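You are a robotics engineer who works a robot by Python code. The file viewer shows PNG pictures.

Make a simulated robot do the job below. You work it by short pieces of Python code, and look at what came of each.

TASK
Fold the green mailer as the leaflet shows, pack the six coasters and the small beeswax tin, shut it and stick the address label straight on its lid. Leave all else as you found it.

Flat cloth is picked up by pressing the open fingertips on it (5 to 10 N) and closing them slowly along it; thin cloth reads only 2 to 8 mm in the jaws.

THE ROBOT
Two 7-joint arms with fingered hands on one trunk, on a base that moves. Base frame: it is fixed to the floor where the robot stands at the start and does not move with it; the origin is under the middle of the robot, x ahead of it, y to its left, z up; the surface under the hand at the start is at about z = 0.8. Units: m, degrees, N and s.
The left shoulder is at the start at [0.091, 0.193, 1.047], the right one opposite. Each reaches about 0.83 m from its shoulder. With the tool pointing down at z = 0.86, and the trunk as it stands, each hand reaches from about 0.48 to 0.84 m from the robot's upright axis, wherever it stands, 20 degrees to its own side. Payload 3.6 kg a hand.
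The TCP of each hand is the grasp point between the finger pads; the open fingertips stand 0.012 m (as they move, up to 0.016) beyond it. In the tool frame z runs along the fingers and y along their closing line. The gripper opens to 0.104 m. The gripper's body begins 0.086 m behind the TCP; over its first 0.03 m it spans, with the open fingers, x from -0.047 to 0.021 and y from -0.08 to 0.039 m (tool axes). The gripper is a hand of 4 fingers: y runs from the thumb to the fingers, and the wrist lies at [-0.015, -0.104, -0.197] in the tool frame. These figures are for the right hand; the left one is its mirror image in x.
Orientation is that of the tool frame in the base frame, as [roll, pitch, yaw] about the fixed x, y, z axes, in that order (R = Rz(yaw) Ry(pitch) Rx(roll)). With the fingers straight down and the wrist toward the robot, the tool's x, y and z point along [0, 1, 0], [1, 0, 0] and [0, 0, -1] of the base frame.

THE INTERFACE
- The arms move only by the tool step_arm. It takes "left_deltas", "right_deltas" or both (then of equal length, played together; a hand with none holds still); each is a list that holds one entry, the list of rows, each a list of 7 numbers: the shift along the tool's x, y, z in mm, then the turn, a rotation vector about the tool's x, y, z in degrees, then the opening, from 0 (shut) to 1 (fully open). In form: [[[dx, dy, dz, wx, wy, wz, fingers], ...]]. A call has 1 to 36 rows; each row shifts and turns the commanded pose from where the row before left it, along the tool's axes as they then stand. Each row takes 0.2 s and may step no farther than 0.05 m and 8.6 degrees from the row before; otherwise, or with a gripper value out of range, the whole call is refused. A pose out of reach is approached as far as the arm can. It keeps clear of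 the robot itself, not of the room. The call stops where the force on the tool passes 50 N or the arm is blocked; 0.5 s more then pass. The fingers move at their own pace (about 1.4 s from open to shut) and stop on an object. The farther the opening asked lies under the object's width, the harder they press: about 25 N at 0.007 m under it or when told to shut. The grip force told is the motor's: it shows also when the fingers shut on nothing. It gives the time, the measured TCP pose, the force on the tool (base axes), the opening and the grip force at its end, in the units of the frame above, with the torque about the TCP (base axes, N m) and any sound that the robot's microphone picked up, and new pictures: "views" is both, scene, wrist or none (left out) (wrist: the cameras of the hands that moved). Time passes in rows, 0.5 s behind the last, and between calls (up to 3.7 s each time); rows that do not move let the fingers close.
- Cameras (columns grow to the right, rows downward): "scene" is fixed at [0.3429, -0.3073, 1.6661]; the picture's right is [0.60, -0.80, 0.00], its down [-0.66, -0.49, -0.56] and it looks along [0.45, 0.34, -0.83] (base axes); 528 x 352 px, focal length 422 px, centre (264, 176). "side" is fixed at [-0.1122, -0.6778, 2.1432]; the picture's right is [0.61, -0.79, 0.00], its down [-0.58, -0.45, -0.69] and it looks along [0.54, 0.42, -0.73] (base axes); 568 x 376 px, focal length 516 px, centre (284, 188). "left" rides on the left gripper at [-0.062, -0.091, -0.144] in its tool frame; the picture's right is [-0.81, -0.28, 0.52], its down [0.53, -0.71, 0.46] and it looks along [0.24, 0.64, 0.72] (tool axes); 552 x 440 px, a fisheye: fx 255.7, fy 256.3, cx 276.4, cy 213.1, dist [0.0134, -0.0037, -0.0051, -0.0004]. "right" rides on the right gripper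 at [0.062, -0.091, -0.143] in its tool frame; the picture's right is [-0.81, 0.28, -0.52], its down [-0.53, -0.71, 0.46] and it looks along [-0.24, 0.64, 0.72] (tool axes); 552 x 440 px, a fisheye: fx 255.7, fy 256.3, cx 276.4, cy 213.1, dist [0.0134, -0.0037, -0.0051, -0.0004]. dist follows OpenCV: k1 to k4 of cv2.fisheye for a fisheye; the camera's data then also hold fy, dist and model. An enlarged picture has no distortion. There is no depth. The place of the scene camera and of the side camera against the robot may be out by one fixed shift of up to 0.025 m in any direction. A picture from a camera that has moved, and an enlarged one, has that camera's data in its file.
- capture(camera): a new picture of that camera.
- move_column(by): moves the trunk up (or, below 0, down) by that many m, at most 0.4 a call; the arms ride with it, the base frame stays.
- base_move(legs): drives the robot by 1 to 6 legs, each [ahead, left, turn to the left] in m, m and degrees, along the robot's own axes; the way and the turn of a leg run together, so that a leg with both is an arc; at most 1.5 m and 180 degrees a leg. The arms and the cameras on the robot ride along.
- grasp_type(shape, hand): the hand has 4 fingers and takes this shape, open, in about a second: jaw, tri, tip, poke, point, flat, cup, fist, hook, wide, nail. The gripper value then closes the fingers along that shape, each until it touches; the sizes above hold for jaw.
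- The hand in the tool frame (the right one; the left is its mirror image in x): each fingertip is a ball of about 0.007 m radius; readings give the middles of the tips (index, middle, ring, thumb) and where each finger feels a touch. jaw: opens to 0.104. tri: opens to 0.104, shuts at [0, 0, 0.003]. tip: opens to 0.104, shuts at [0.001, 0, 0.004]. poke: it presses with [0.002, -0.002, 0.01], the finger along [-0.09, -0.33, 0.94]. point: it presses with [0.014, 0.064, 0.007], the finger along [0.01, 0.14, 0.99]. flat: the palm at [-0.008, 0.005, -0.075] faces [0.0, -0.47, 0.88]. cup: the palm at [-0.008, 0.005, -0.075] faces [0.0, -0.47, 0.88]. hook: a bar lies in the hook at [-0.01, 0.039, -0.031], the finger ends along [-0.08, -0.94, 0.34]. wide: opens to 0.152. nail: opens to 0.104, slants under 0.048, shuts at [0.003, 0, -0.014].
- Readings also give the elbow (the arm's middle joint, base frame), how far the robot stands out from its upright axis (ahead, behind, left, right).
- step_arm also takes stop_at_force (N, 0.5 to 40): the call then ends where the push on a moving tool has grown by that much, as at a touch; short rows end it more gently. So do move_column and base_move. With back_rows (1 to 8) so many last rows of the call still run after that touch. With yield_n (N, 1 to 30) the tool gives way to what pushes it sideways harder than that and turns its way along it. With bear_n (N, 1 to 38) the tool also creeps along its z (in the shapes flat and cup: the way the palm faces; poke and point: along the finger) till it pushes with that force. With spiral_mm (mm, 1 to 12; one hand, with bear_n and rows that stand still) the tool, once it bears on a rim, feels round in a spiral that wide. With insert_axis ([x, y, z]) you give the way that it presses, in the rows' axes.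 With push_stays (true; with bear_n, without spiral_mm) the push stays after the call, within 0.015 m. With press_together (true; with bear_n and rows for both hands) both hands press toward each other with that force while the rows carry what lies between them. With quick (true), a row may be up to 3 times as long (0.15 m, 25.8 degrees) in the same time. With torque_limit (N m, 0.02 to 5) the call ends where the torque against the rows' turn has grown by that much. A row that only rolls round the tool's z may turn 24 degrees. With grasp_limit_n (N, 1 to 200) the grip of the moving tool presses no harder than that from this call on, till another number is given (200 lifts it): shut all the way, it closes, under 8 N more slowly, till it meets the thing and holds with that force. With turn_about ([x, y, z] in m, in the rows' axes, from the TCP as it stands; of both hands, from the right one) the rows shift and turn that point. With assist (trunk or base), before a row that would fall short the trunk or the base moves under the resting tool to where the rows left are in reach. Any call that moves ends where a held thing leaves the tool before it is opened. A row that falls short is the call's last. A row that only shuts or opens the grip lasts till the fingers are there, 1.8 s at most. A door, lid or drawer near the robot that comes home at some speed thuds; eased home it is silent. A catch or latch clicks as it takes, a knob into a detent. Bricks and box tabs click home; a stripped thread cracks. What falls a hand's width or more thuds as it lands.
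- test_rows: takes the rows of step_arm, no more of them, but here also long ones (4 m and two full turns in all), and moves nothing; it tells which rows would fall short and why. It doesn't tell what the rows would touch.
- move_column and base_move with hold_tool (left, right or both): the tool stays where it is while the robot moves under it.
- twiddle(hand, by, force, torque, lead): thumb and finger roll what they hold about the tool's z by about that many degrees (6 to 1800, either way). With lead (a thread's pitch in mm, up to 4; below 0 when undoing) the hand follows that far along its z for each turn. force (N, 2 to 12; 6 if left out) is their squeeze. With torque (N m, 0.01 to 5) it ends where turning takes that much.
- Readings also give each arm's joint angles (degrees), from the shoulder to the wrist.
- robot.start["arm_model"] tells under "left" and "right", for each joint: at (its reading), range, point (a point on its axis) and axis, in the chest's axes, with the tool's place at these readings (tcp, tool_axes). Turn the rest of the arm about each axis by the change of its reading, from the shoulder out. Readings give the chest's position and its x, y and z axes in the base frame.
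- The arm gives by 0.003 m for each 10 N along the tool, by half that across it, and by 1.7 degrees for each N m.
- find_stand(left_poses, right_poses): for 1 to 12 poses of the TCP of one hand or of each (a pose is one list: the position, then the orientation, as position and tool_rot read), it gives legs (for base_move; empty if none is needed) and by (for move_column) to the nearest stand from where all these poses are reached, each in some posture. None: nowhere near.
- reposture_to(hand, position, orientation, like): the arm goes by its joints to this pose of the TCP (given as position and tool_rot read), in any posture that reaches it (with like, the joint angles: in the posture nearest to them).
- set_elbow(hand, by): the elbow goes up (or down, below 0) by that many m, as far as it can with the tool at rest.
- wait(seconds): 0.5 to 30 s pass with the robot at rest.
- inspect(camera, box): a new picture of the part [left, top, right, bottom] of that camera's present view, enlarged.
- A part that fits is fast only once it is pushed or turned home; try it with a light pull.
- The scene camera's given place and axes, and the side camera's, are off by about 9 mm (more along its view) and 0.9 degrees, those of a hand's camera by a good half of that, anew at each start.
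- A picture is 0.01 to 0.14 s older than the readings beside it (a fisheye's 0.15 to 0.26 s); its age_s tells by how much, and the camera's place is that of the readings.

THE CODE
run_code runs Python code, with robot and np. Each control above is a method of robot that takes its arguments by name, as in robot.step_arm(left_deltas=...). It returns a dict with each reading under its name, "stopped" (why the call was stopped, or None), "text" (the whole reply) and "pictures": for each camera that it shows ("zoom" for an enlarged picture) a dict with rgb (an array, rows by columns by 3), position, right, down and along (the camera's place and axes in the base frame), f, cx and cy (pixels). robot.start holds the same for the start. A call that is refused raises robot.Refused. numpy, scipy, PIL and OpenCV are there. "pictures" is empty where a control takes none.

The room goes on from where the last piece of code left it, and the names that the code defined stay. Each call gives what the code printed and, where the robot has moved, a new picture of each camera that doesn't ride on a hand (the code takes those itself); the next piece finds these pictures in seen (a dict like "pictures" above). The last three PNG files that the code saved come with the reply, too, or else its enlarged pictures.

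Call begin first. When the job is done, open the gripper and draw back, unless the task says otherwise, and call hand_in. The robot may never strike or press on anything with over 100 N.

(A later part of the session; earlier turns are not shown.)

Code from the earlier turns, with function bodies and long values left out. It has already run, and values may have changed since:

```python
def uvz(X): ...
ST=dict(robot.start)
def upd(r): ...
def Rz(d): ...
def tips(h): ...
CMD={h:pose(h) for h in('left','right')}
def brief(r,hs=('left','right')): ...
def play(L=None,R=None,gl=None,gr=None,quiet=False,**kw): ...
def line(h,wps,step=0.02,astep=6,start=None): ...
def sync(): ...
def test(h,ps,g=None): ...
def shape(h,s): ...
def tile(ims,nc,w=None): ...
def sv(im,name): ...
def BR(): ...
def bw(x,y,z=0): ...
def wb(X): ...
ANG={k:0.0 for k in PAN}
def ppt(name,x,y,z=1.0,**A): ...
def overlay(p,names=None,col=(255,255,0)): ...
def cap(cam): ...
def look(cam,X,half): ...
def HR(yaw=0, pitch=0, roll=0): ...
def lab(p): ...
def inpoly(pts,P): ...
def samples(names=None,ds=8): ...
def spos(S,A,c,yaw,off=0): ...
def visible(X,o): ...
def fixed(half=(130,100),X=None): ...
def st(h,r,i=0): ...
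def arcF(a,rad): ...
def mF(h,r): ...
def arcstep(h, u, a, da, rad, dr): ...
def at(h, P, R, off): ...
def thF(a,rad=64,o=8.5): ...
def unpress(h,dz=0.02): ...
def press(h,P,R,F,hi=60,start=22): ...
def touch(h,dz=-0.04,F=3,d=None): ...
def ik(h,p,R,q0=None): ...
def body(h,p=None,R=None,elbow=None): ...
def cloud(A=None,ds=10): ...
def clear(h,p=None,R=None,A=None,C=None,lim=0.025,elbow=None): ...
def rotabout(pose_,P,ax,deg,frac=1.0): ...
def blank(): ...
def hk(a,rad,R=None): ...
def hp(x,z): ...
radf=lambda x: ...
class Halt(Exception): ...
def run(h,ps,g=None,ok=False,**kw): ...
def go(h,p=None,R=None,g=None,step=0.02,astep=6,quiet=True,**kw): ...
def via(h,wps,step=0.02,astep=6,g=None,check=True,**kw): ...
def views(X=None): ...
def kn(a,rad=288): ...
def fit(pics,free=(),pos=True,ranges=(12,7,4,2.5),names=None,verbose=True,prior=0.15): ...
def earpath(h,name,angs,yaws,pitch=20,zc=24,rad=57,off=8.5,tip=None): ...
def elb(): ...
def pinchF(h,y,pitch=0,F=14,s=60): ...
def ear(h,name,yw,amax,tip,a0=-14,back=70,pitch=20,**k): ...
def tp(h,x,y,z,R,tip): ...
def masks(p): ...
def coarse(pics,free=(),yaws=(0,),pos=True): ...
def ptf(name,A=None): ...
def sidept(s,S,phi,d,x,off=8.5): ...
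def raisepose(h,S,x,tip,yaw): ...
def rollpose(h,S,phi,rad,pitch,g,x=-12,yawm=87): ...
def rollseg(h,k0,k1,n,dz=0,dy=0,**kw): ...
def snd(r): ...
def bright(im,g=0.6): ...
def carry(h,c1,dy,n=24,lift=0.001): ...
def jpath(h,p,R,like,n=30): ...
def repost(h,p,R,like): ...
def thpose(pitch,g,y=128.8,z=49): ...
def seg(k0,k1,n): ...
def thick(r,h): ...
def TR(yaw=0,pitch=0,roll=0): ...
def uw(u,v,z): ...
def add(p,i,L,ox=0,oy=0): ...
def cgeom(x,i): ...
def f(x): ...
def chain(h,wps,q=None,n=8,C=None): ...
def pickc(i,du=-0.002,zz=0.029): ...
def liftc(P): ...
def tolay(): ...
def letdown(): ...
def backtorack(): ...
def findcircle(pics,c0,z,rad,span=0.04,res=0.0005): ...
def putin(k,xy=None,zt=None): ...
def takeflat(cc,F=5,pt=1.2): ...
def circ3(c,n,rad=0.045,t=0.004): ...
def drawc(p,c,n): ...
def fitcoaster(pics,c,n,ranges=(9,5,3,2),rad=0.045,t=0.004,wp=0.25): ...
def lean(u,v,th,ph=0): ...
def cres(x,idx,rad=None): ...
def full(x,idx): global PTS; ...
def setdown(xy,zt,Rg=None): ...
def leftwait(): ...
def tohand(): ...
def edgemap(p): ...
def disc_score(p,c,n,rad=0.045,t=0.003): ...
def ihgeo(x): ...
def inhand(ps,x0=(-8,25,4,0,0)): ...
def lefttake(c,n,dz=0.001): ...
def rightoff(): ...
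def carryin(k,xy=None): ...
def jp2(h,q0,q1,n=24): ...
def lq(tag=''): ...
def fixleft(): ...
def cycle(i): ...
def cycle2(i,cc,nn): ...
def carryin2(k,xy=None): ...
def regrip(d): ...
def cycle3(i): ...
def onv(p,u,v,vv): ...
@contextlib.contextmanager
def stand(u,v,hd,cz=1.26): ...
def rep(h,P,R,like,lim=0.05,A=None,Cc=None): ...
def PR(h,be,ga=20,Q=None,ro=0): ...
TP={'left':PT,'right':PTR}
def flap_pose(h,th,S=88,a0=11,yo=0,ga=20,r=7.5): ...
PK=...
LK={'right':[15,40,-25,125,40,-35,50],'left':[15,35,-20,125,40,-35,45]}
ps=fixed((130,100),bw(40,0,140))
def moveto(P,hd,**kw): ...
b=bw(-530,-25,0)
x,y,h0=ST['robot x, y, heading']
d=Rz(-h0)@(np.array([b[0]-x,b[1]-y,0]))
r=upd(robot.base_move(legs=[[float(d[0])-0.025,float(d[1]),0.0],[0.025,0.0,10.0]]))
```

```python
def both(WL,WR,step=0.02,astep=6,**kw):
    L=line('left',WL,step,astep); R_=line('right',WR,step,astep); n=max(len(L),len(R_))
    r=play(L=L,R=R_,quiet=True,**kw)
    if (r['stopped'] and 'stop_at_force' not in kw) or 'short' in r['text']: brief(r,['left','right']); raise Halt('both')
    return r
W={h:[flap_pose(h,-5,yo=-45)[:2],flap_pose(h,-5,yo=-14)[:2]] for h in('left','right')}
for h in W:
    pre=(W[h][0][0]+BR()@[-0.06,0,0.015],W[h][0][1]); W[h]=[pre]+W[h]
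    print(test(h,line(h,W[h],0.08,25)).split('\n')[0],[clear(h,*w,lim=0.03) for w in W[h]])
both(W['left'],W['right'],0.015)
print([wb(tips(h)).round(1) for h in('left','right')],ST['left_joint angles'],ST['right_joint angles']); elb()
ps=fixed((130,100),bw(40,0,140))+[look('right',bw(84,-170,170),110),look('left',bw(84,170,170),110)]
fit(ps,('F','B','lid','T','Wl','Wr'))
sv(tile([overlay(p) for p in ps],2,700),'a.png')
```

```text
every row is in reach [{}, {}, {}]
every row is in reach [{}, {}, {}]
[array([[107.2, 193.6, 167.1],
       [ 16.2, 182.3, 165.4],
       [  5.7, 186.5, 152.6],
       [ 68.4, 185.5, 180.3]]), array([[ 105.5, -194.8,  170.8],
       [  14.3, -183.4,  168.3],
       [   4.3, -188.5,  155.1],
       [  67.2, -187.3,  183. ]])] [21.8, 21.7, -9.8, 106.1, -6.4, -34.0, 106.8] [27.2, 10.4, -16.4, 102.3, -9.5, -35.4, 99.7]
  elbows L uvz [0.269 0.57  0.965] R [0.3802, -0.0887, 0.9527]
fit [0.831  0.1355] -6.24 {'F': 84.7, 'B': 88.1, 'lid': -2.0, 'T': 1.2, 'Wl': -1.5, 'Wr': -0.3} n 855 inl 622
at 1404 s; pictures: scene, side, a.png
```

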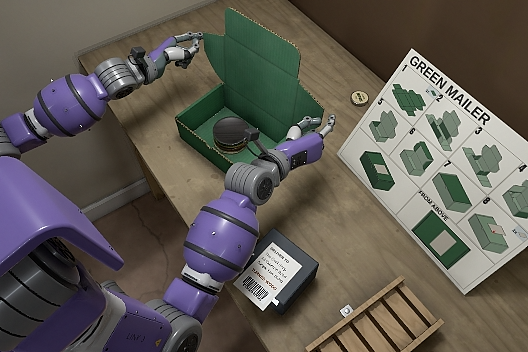

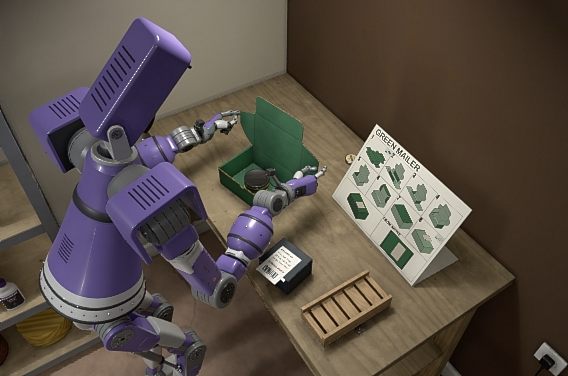

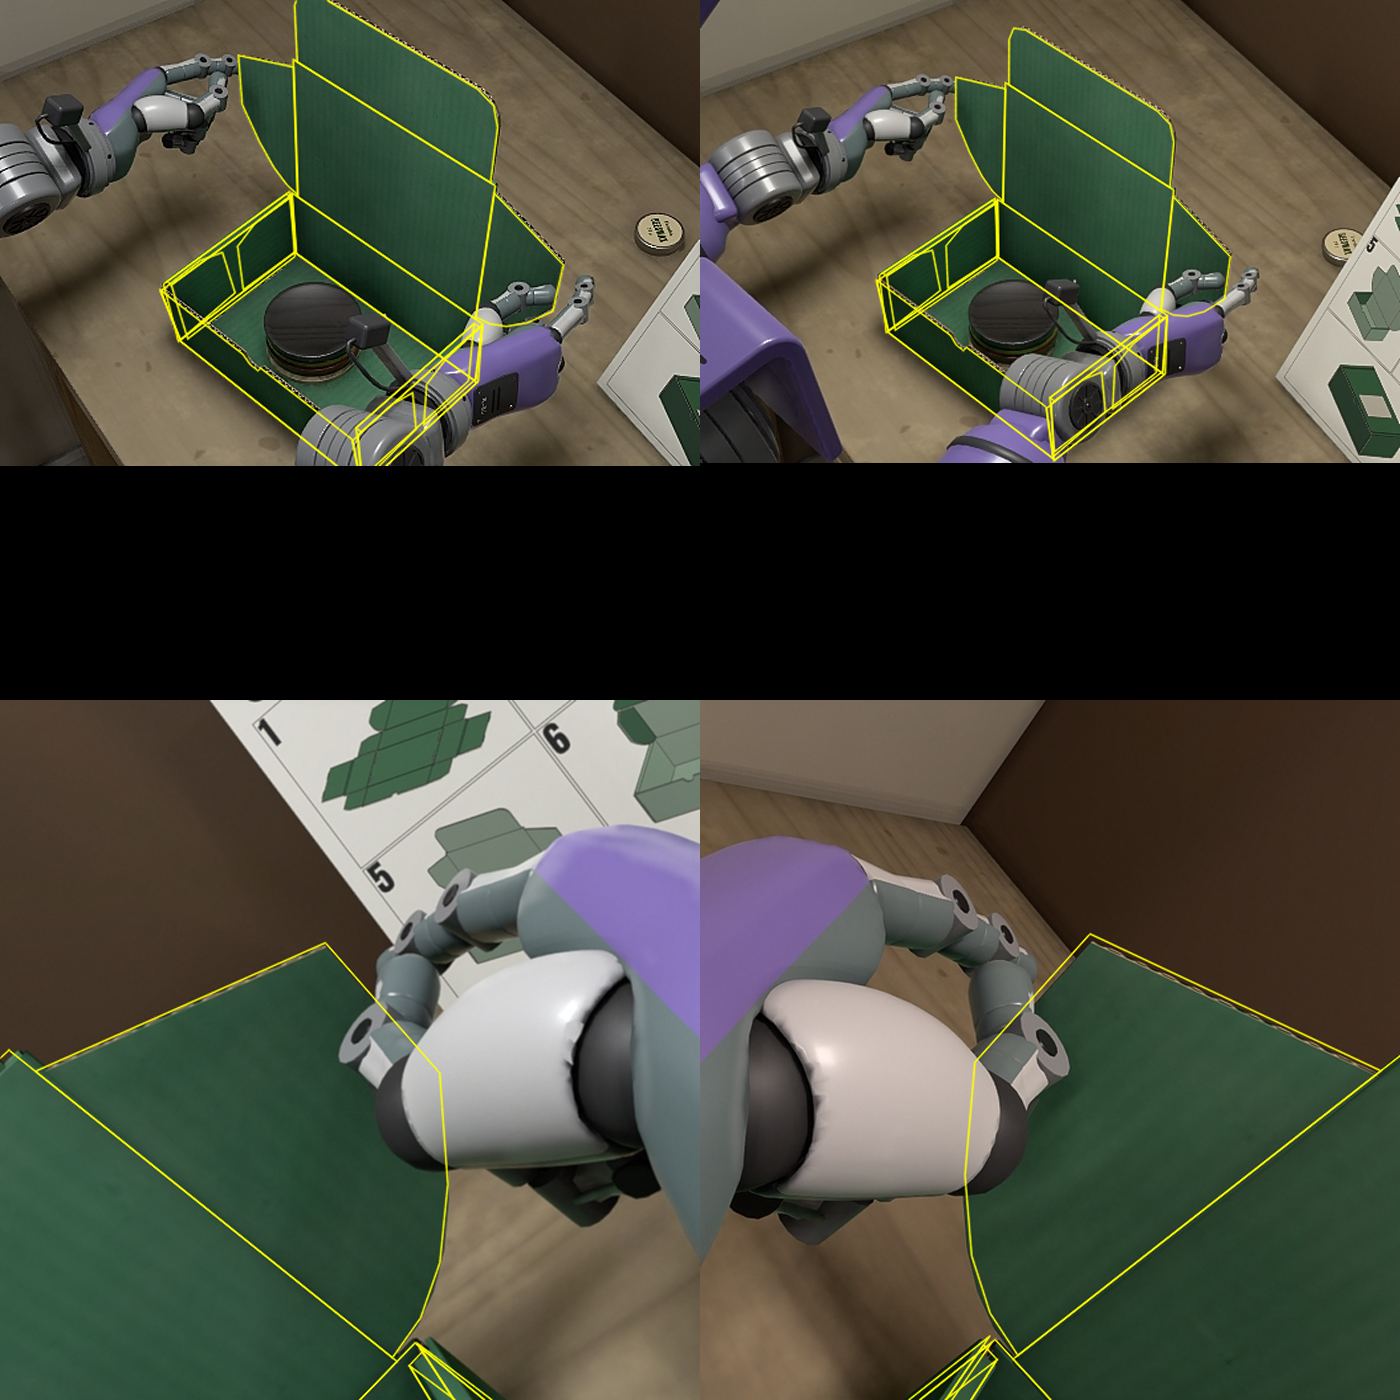

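```python
def foldflaps(ths,yo=0,n=None,**kw):
    P={h:[flap_pose(h,t,yo=yo)[:2] for t in ths] for h in('left','right')}
    r=play(L=P['left'],R=P['right'],quiet=True,**kw)
    print(ths[-1],'FL',(BR().T@np.array(r['left_wrist_force'])).round(1),'FR',(BR().T@np.array(r['right_wrist_force'])).round(1),r.get('left_touch'),r.get('right_touch'),[s for s in snd(r)])
    if r['stopped'] or 'short' in r['text']: raise Halt('fold')
    return r
both([flap_pose('left',-5,yo=0.5)[:2]],[flap_pose('right',-5,yo=0.5)[:2]],0.004)
foldflaps([-3,0,3,6,9,12],yo=0.5)
foldflaps([15,18,21,24],yo=1)
foldflaps([28,32,36,40],yo=1)
ANG0=dict(ANG); ANG['Wl']=ANG['Wr']=40
ps=fixed((130,100),bw(40,0,140))+[look('right',bw(64,-150,170),110),look('left',bw(64,150,170),110)]
fit(ps,('F','B','lid','T','Wl','Wr'))
sv(tile([overlay(p) for p in ps],2,700),'a.png')
```

```text
12 FL [-0.3  1.8 -1.3] FR [ 0.4 -0.2  0.8] [[-0.0142, 0.0557, -0.0104], None, None, None] [[0.014, 0.0569, -0.0077], None, None, None] ['heard: click, click']
24 FL [-0.3  5.3 -0.3] FR [ 0.7 -5.2  0.1] [[-0.0142, 0.0564, -0.0133], None, None, None] [[0.014, 0.0577, -0.0134], None, None, None] []
40 FL [0.3 4.2 0.8] FR [-0.4 -4.4  1.2] [[-0.016, 0.0531, -0.0134], None, None, None] [[0.016, 0.0529, -0.0134], None, None, None] []
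fit [0.8135 0.1371] -7.01 {'F': 87.8, 'B': 86.8, 'lid': -4.8, 'T': 0.8, 'Wl': 35.4, 'Wr': 37.1} n 874 inl 561
at 1410 s; pictures: scene, side, a.png
```

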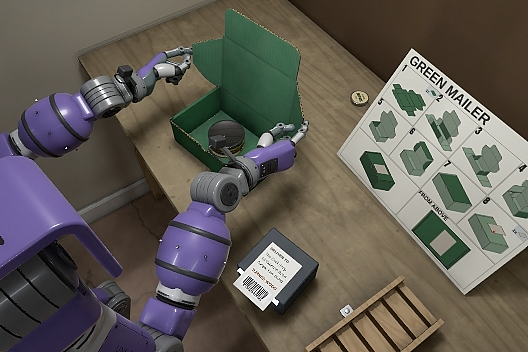

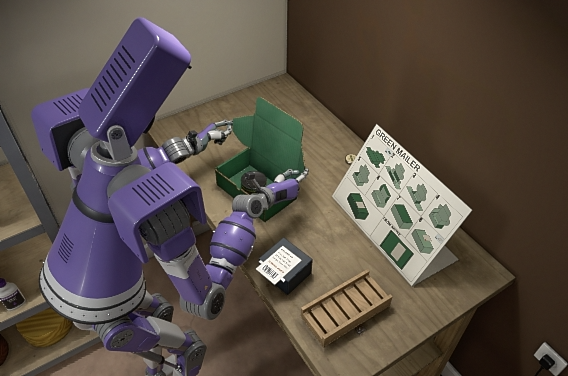

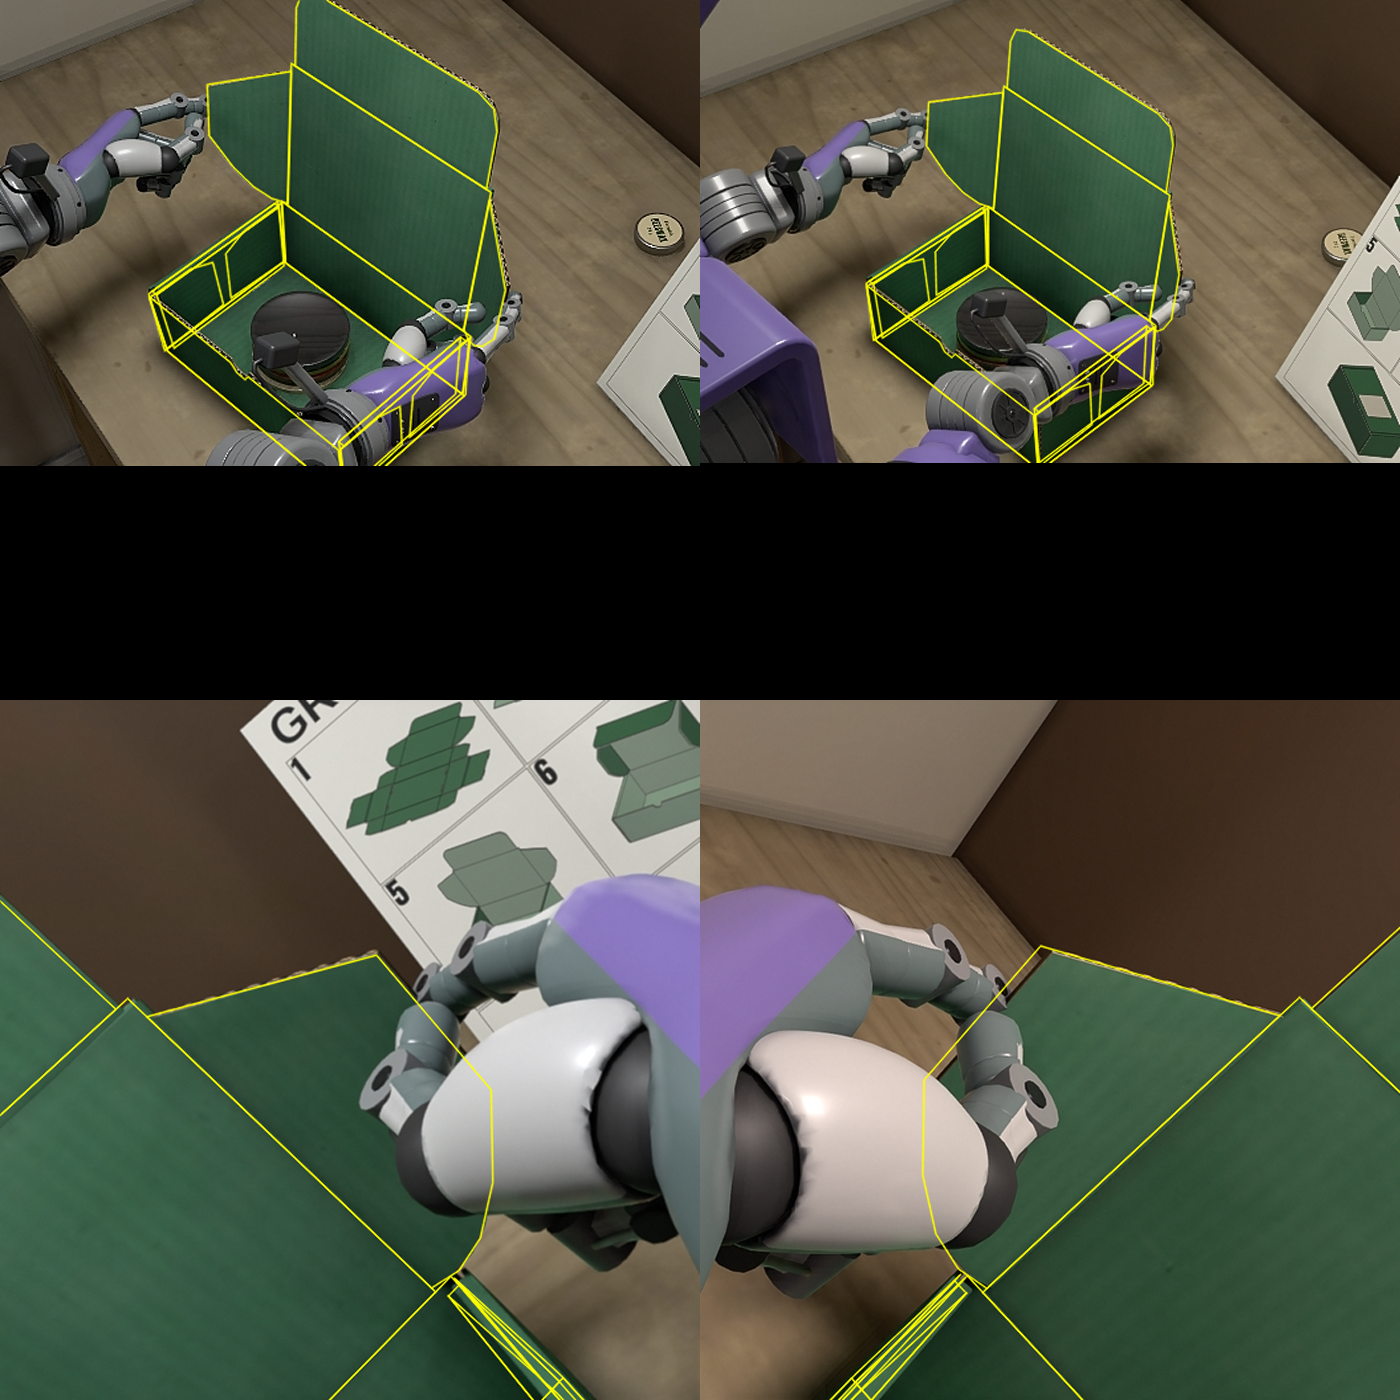

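```python
ps=[look('scene',bw(0,110,30),45),look('side',bw(0,110,30),34),look('left',bw(0,-110,30),70),look('right',bw(0,110,30),70)]
sv(tile([bright(p['rgb']) for p in ps],2,700),'a.png')
sv(tile([bright(cap(c)['rgb']) for c in('left','right')],2,760),'b.png')
```

```text
at 1410 s; pictures: a.png, b.png
```

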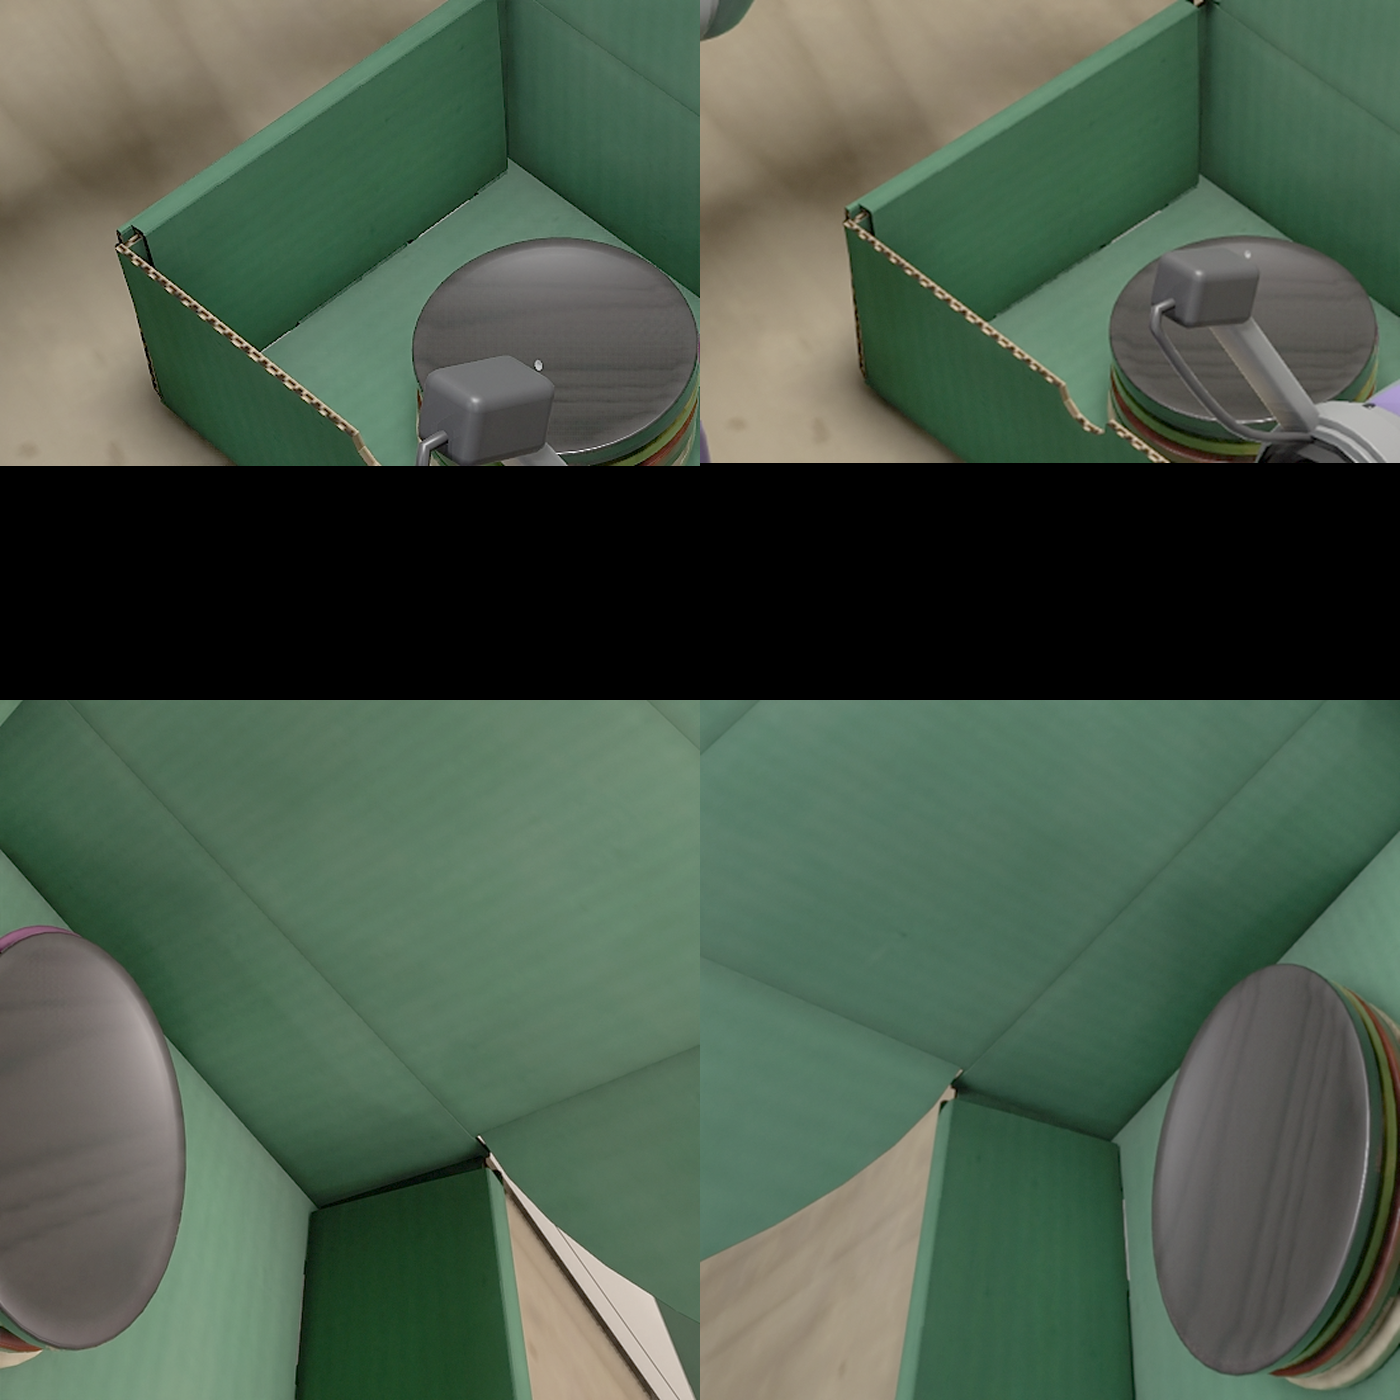

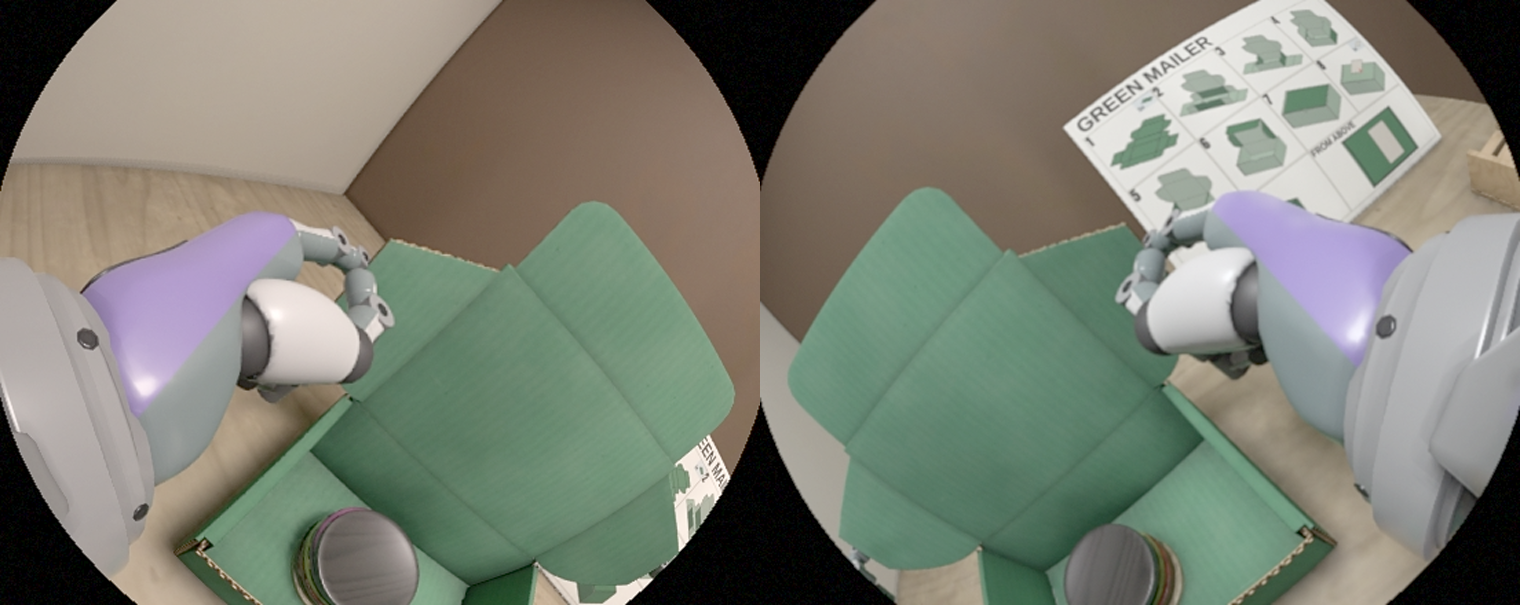

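```python
print([wb(tips(h)[0]).round(1) for h in('left','right')],[flap_pose(h,37,a0=13,yo=0)[2].round(1) for h in('left','right')])
ANG['lid']=-3.5
def foldflaps(ths,yo=0,a0=13,**kw):
    P={h:[flap_pose(h,t,yo=yo,a0=a0)[:2] for t in ths] for h in('left','right')}
    r=play(L=P['left'],R=P['right'],quiet=True,**kw)
    print(ths[-1],'FL',(BR().T@np.array(r['left_wrist_force'])).round(1),'FR',(BR().T@np.array(r['right_wrist_force'])).round(1),r.get('left_touch'),r.get('right_touch'),[s for s in snd(r)])
    if r['stopped'] or 'short' in r['text']: raise Halt('fold')
    return r
foldflaps([41,44,48,52,56,60],yo=0.5)
foldflaps(list(range(64,97,4)),yo=0.5)
ANG['Wl']=ANG['Wr']=95
def fl(): 
    ps=fixed((130,100),bw(40,0,140))+[look('right',bw(44,-100,170),130),look('left',bw(44,100,170),130)]
    fit(ps,('F','B','lid','T','Wl','Wr')); sv(tile([overlay(p) for p in ps],2,600),'a.png'); return ps
ps=fl()
```

```text
[array([ 66.8, 163.2, 174. ]), array([  72. , -165.6,  176.1])] [array([ 66.4, 167.3, 172.8]), array([  66.4, -167.3,  172.8])]
60 FL [ 0.7  1.6 -0.6] FR [ 0.7 -1.9 -0.6] [[-0.0146, 0.0539, -0.0129], None, None, None] [[0.014, 0.0574, -0.0001], None, None, None] []
96 FL [-0.4  1.5 -0.3] FR [-0.1 -0.9 -0.9] [[-0.0165, 0.0593, 0.0048], None, None, None] [[0.0147, 0.0595, 0.0042], None, None, None] []
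fit [0.8145 0.1364] -7.41 {'F': 88.8, 'B': 88.9, 'lid': -4.5, 'T': 1.9, 'Wl': 98.0, 'Wr': 89.6} n 1242 inl 781
at 1414 s; pictures: scene, side, a.png
```

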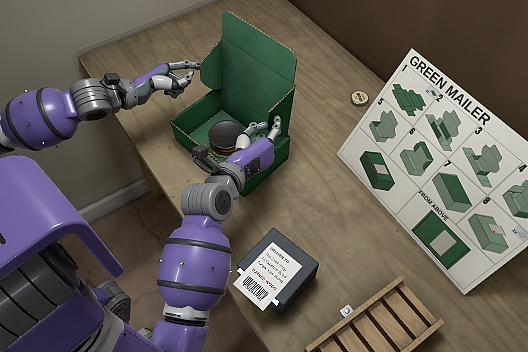

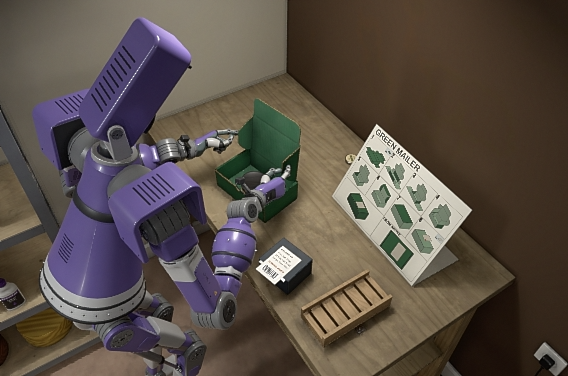

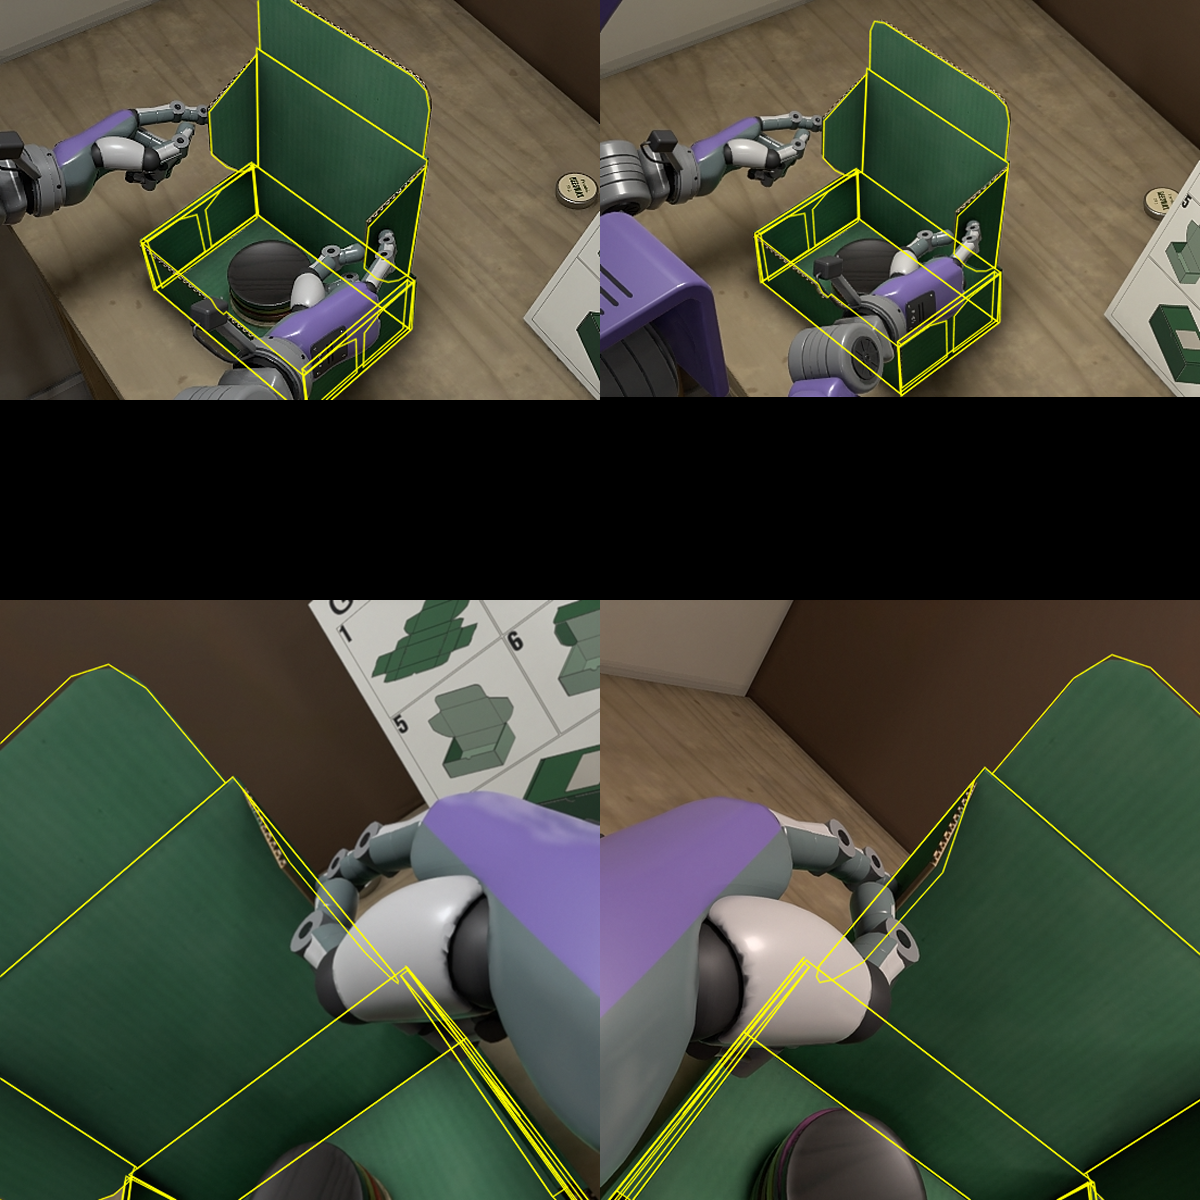

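```python
ANG['Wl']=ANG['Wr']=95; print([wb(tips(h)[0]).round(1) for h in('left','right')],[flap_pose(h,96,a0=13,yo=0)[2].round(1) for h in('left','right')])
foldflaps(list(range(99,128,4))+[127],yo=0.5)
ANG['Wl']=ANG['Wr']=126; ps=fl(); sv(tile([overlay(p) for p in ps],4,450),'b.png')
foldflaps(list(range(122,72,-5)),yo=0.5)
both([flap_pose('left',70,yo=-25)[:2]],[flap_pose('right',70,yo=-25)[:2]],0.01)
ANG['Wl']=ANG['Wr']=92; ps=fl()
```

```text
[array([ 35.4, 111.5, 173.2]), array([  39.3, -113.8,  176.9])] [array([ 34.1, 113.2, 174.7]), array([  34.1, -113.2,  174.7])]
127 FL [-1.4  2.4  0.6] FR [-0.4 -2.4  1.7] [[-0.0188, 0.0683, 0.0051], None, None, None] [[0.0182, 0.069, 0.0044], None, None, None] []
fit [0.8154 0.136 ] -6.69 {'F': 88.8, 'B': 90.8, 'lid': -8.1, 'T': 2.8, 'Wl': 128.9, 'Wr': 116.8} n 1197 inl 723
77 FL [ 0.  -0.3  0.6] FR [ 0.3 -0.4  0. ] None None []
fit [0.815  0.1364] -7.13 {'F': 85.0, 'B': 90.0, 'lid': -6.2, 'T': 2.4, 'Wl': 83.0, 'Wr': 78.4} n 1202 inl 777
at 1420 s; pictures: scene, side, b.png, a.png
```

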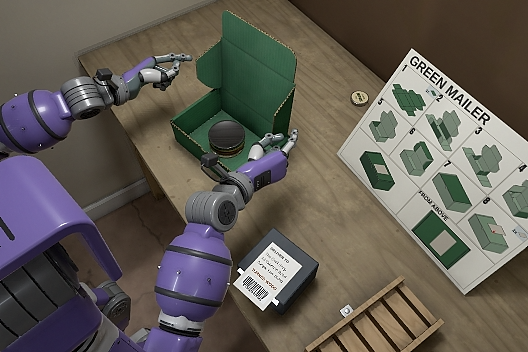

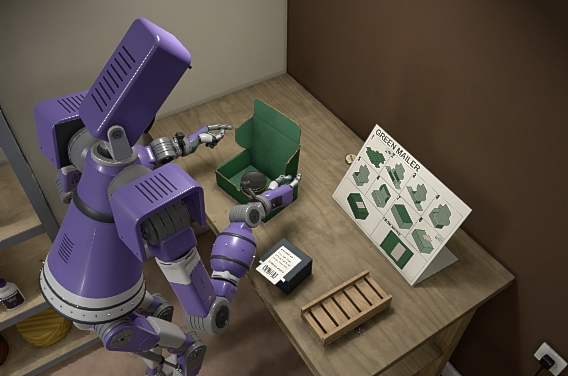

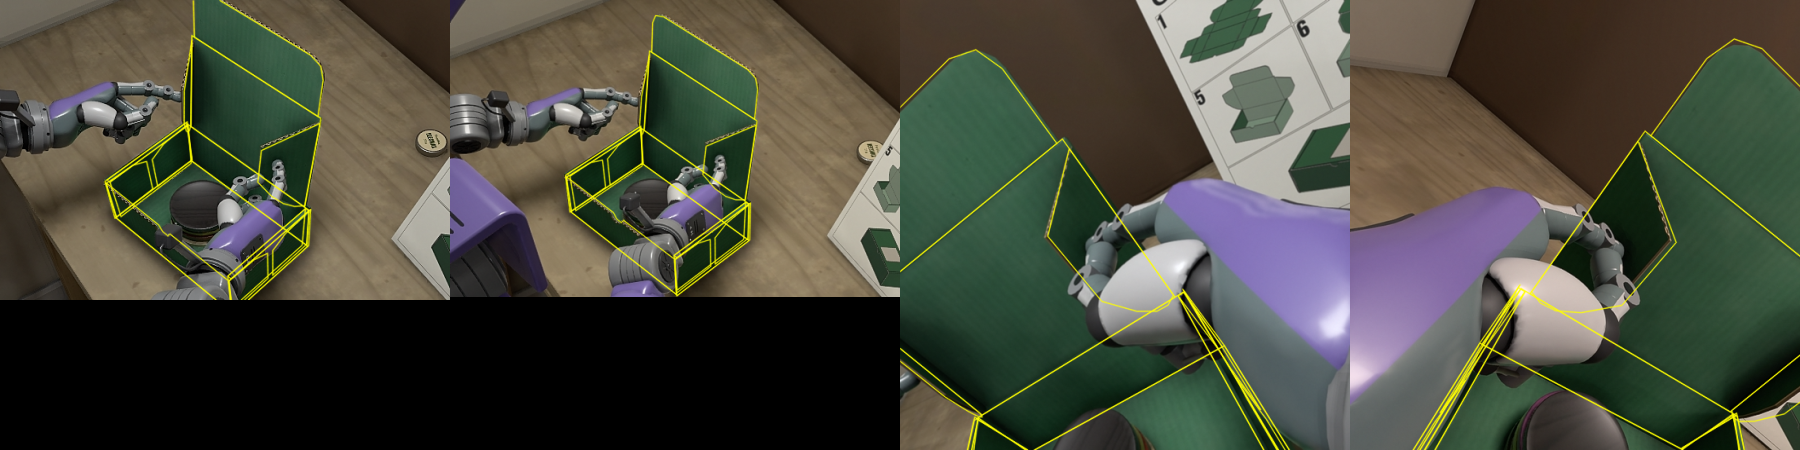

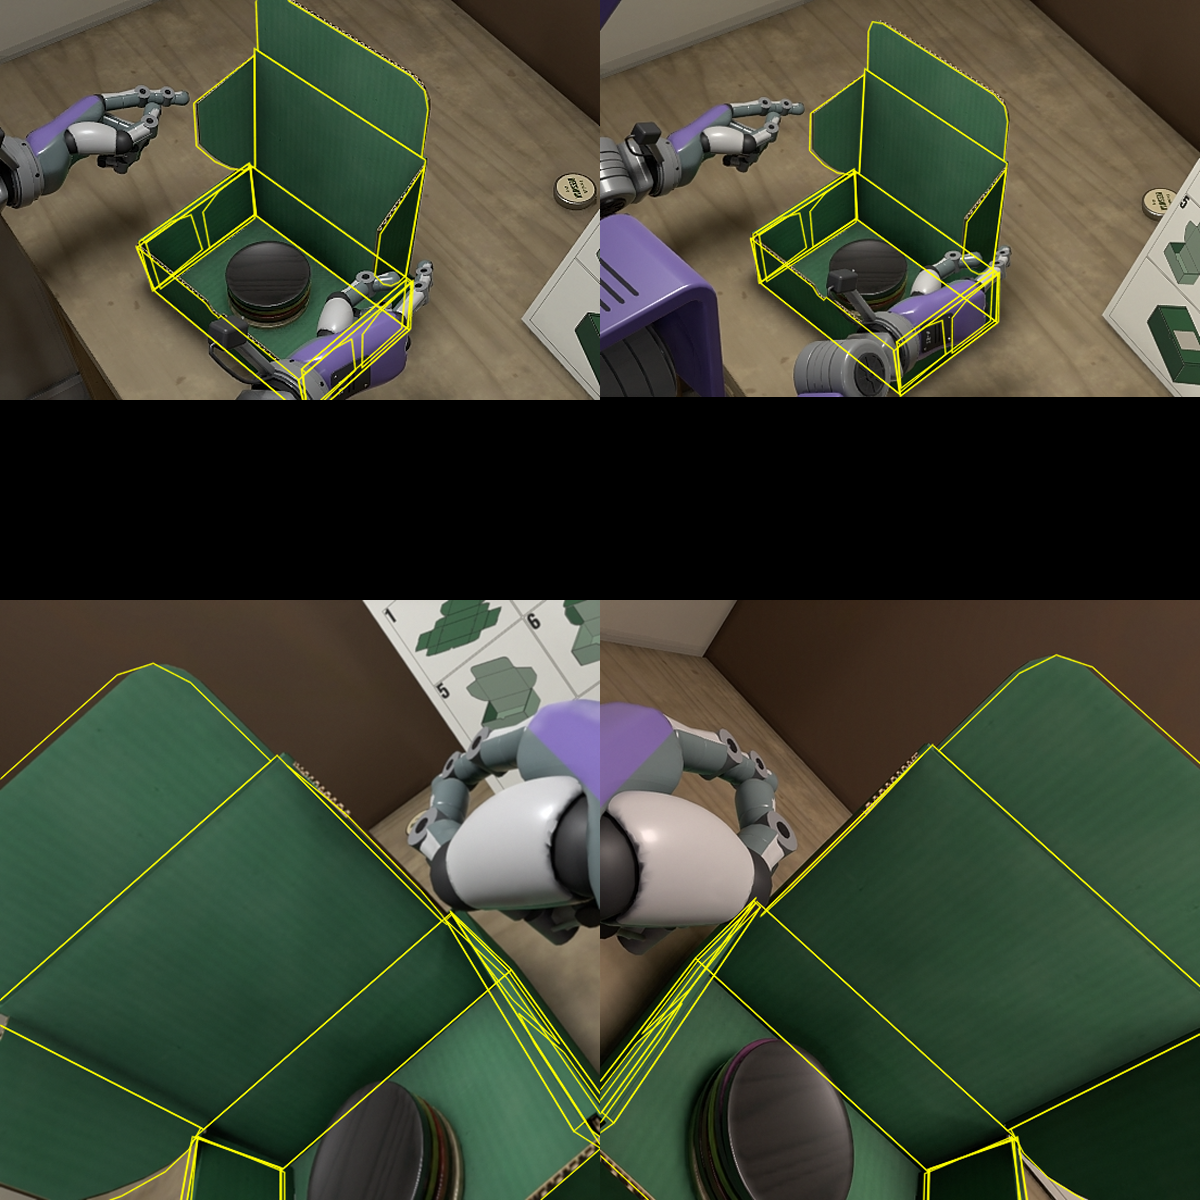

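```python
def flap2(h,th,w0=60,be=45,S=88,off=0):
    s=1 if h=='right' else -1; W='Wr' if h=='right' else 'Wl'; w=w0-7.5*np.radians(max(th-80,0))
    X=ppt(W,157.5+S,-s*(109.7+w),-8-off,**{W:th}); R=PR(h,be,20); return at(h,bw(*X),R,TP[h]),R
def ff2(tl,tr,n,**kw):
    r=play(L=[flap2('left',t) for t in np.linspace(*tl,n+1)[1:]],R=[flap2('right',t) for t in np.linspace(*tr,n+1)[1:]],quiet=True,**kw)
    print(tl[1],tr[1],'FL',(BR().T@np.array(r['left_wrist_force'])).round(1),'FR',(BR().T@np.array(r['right_wrist_force'])).round(1),r.get('left_touch'),r.get('right_touch'),[s for s in snd(r)])
    if r['stopped'] or 'short' in r['text']: raise Halt('fold')
    return r
ANG['lid']=-5; ANG['B']=89
both([flap2('left',70)],[flap2('right',70)],0.008)
ff2((70,120),(70,121),11)
ff2((120,140),(121,143),7)
ANG['Wl']=ANG['Wr']=140; ps=fl(); print([wb(tips(h)[0]).round(1) for h in('left','right')])
```

```text
120 121 FL [-0.9  0.7  1.2] FR [-0.6 -1.3  1.1] [[-0.0158, 0.0614, 0.0061], None, None, None] [[0.0157, 0.0622, 0.0051], None, None, None] []
140 143 FL [-0.6  1.7 -0.5] FR [ 0.1 -2.2  0.7] [[-0.0159, 0.0643, 0.0061], None, None, None] [[0.0178, 0.0659, 0.005], None, None, None] []
fit [0.8154 0.1356] -7.13 {'F': 87.8, 'B': 86.7, 'lid': -5.0, 'T': 1.2, 'Wl': 135.0, 'Wr': 132.1} n 1096 inl 630
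[array([ 47.2,  74.7, 173.7]), array([ 49.3, -74.3, 174.4])]
at 1426 s; pictures: scene, side, a.png
```

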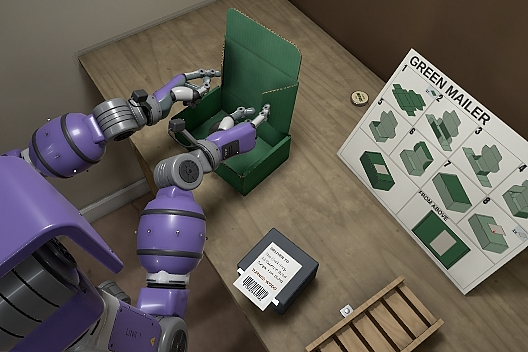

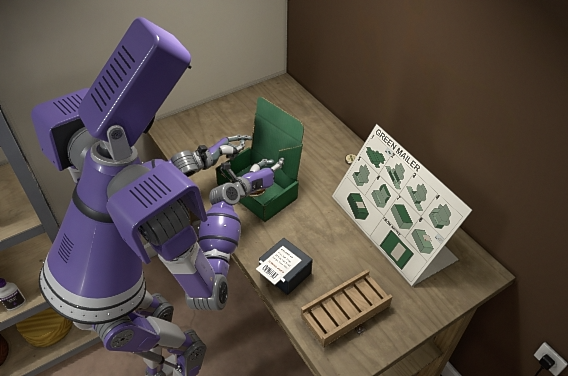

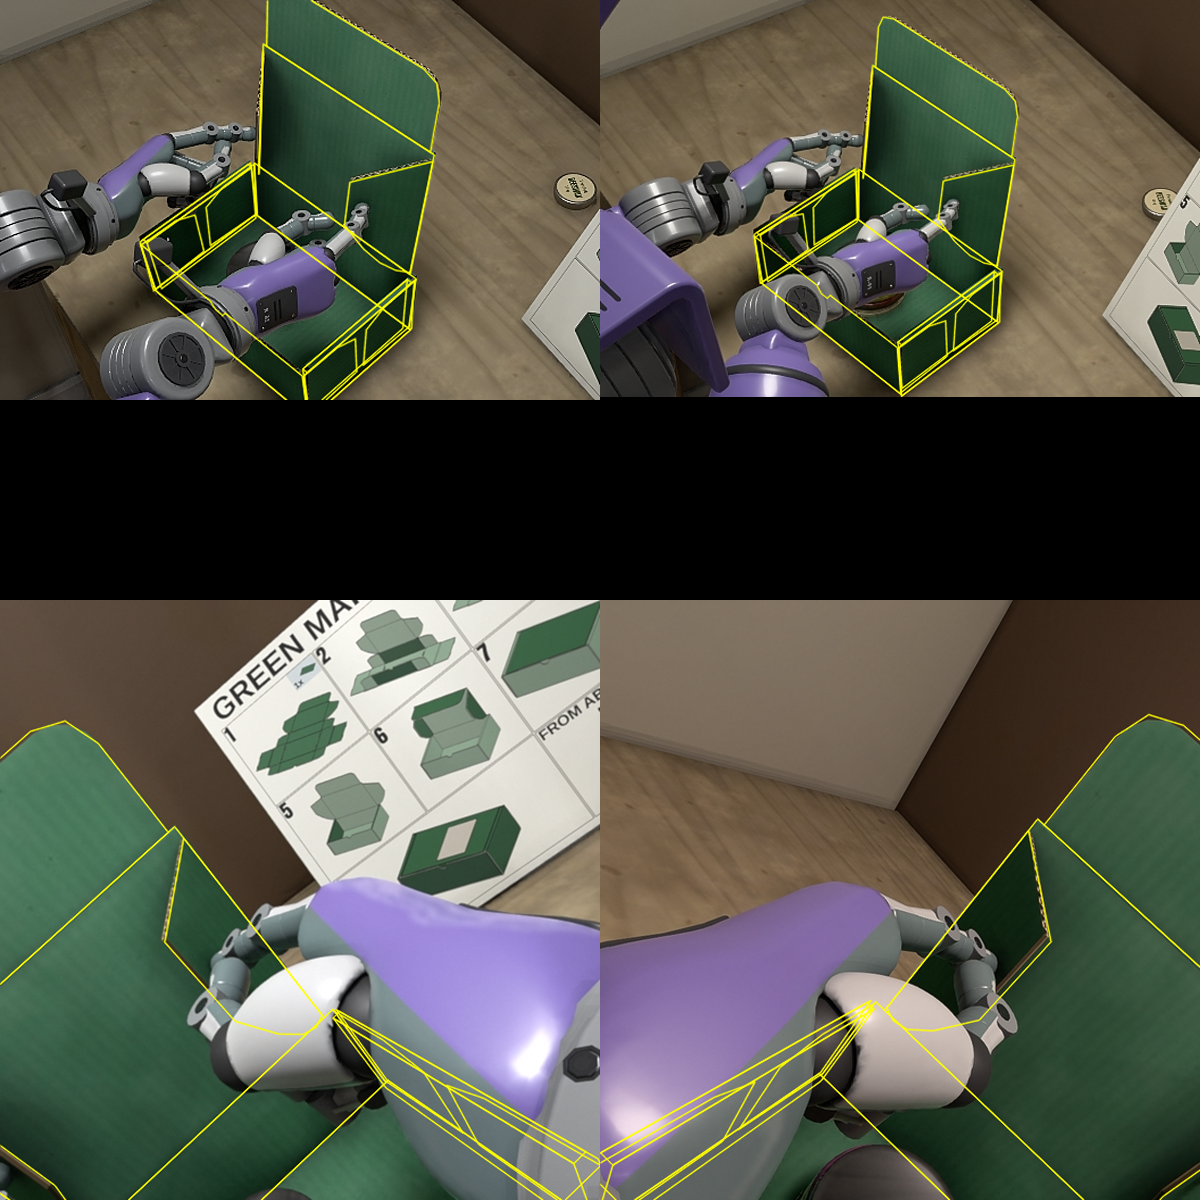

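```python
def shift2(dl,dr,step=0.002):
    r=both([(CMD['left'][0]+BR()@np.array(dl)/1000,CMD['left'][1])],[(CMD['right'][0]+BR()@np.array(dr)/1000,CMD['right'][1])],step)
    print('FL',(BR().T@np.array(r['left_wrist_force'])).round(1),'FR',(BR().T@np.array(r['right_wrist_force'])).round(1),r.get('left_touch'),r.get('right_touch'),snd(r)); return r
shift2([3,-5,0],[4,6.5,0],0.0015)
ANG['Wl']=ANG['Wr']=141; ps=fl()
ANG['lid']=-5; ANG['B']=88
ff2((145,78),(148,78),14)
both([flap2('left',72,off=15)],[flap2('right',72,off=15)],0.01)
ANG['Wl']=ANG['Wr']=91; ps=fl()
```

```text
FL [-0.   1.9  0. ] FR [-0.1 -0.9  0.2] [[-0.0179, 0.0647, 0.0054], None, None, None] [[0.0145, 0.0625, 0.0054], None, None, None] []
fit [0.8184 0.1368] -7.56 {'F': 93.8, 'B': 82.3, 'lid': -2.4, 'T': 1.6, 'Wl': 134.3, 'Wr': 130.6} n 951 inl 550
78 78 FL [ 0.8  0.8 -0.6] FR [0.3 0.  0.8] None None []
fit [0.8324 0.1353] -7.82 {'F': 85.2, 'B': 87.2, 'lid': -2.2, 'T': 1.3, 'Wl': 101.2, 'Wr': 94.7} n 1304 inl 798
at 1432 s; pictures: scene, side, a.png
```

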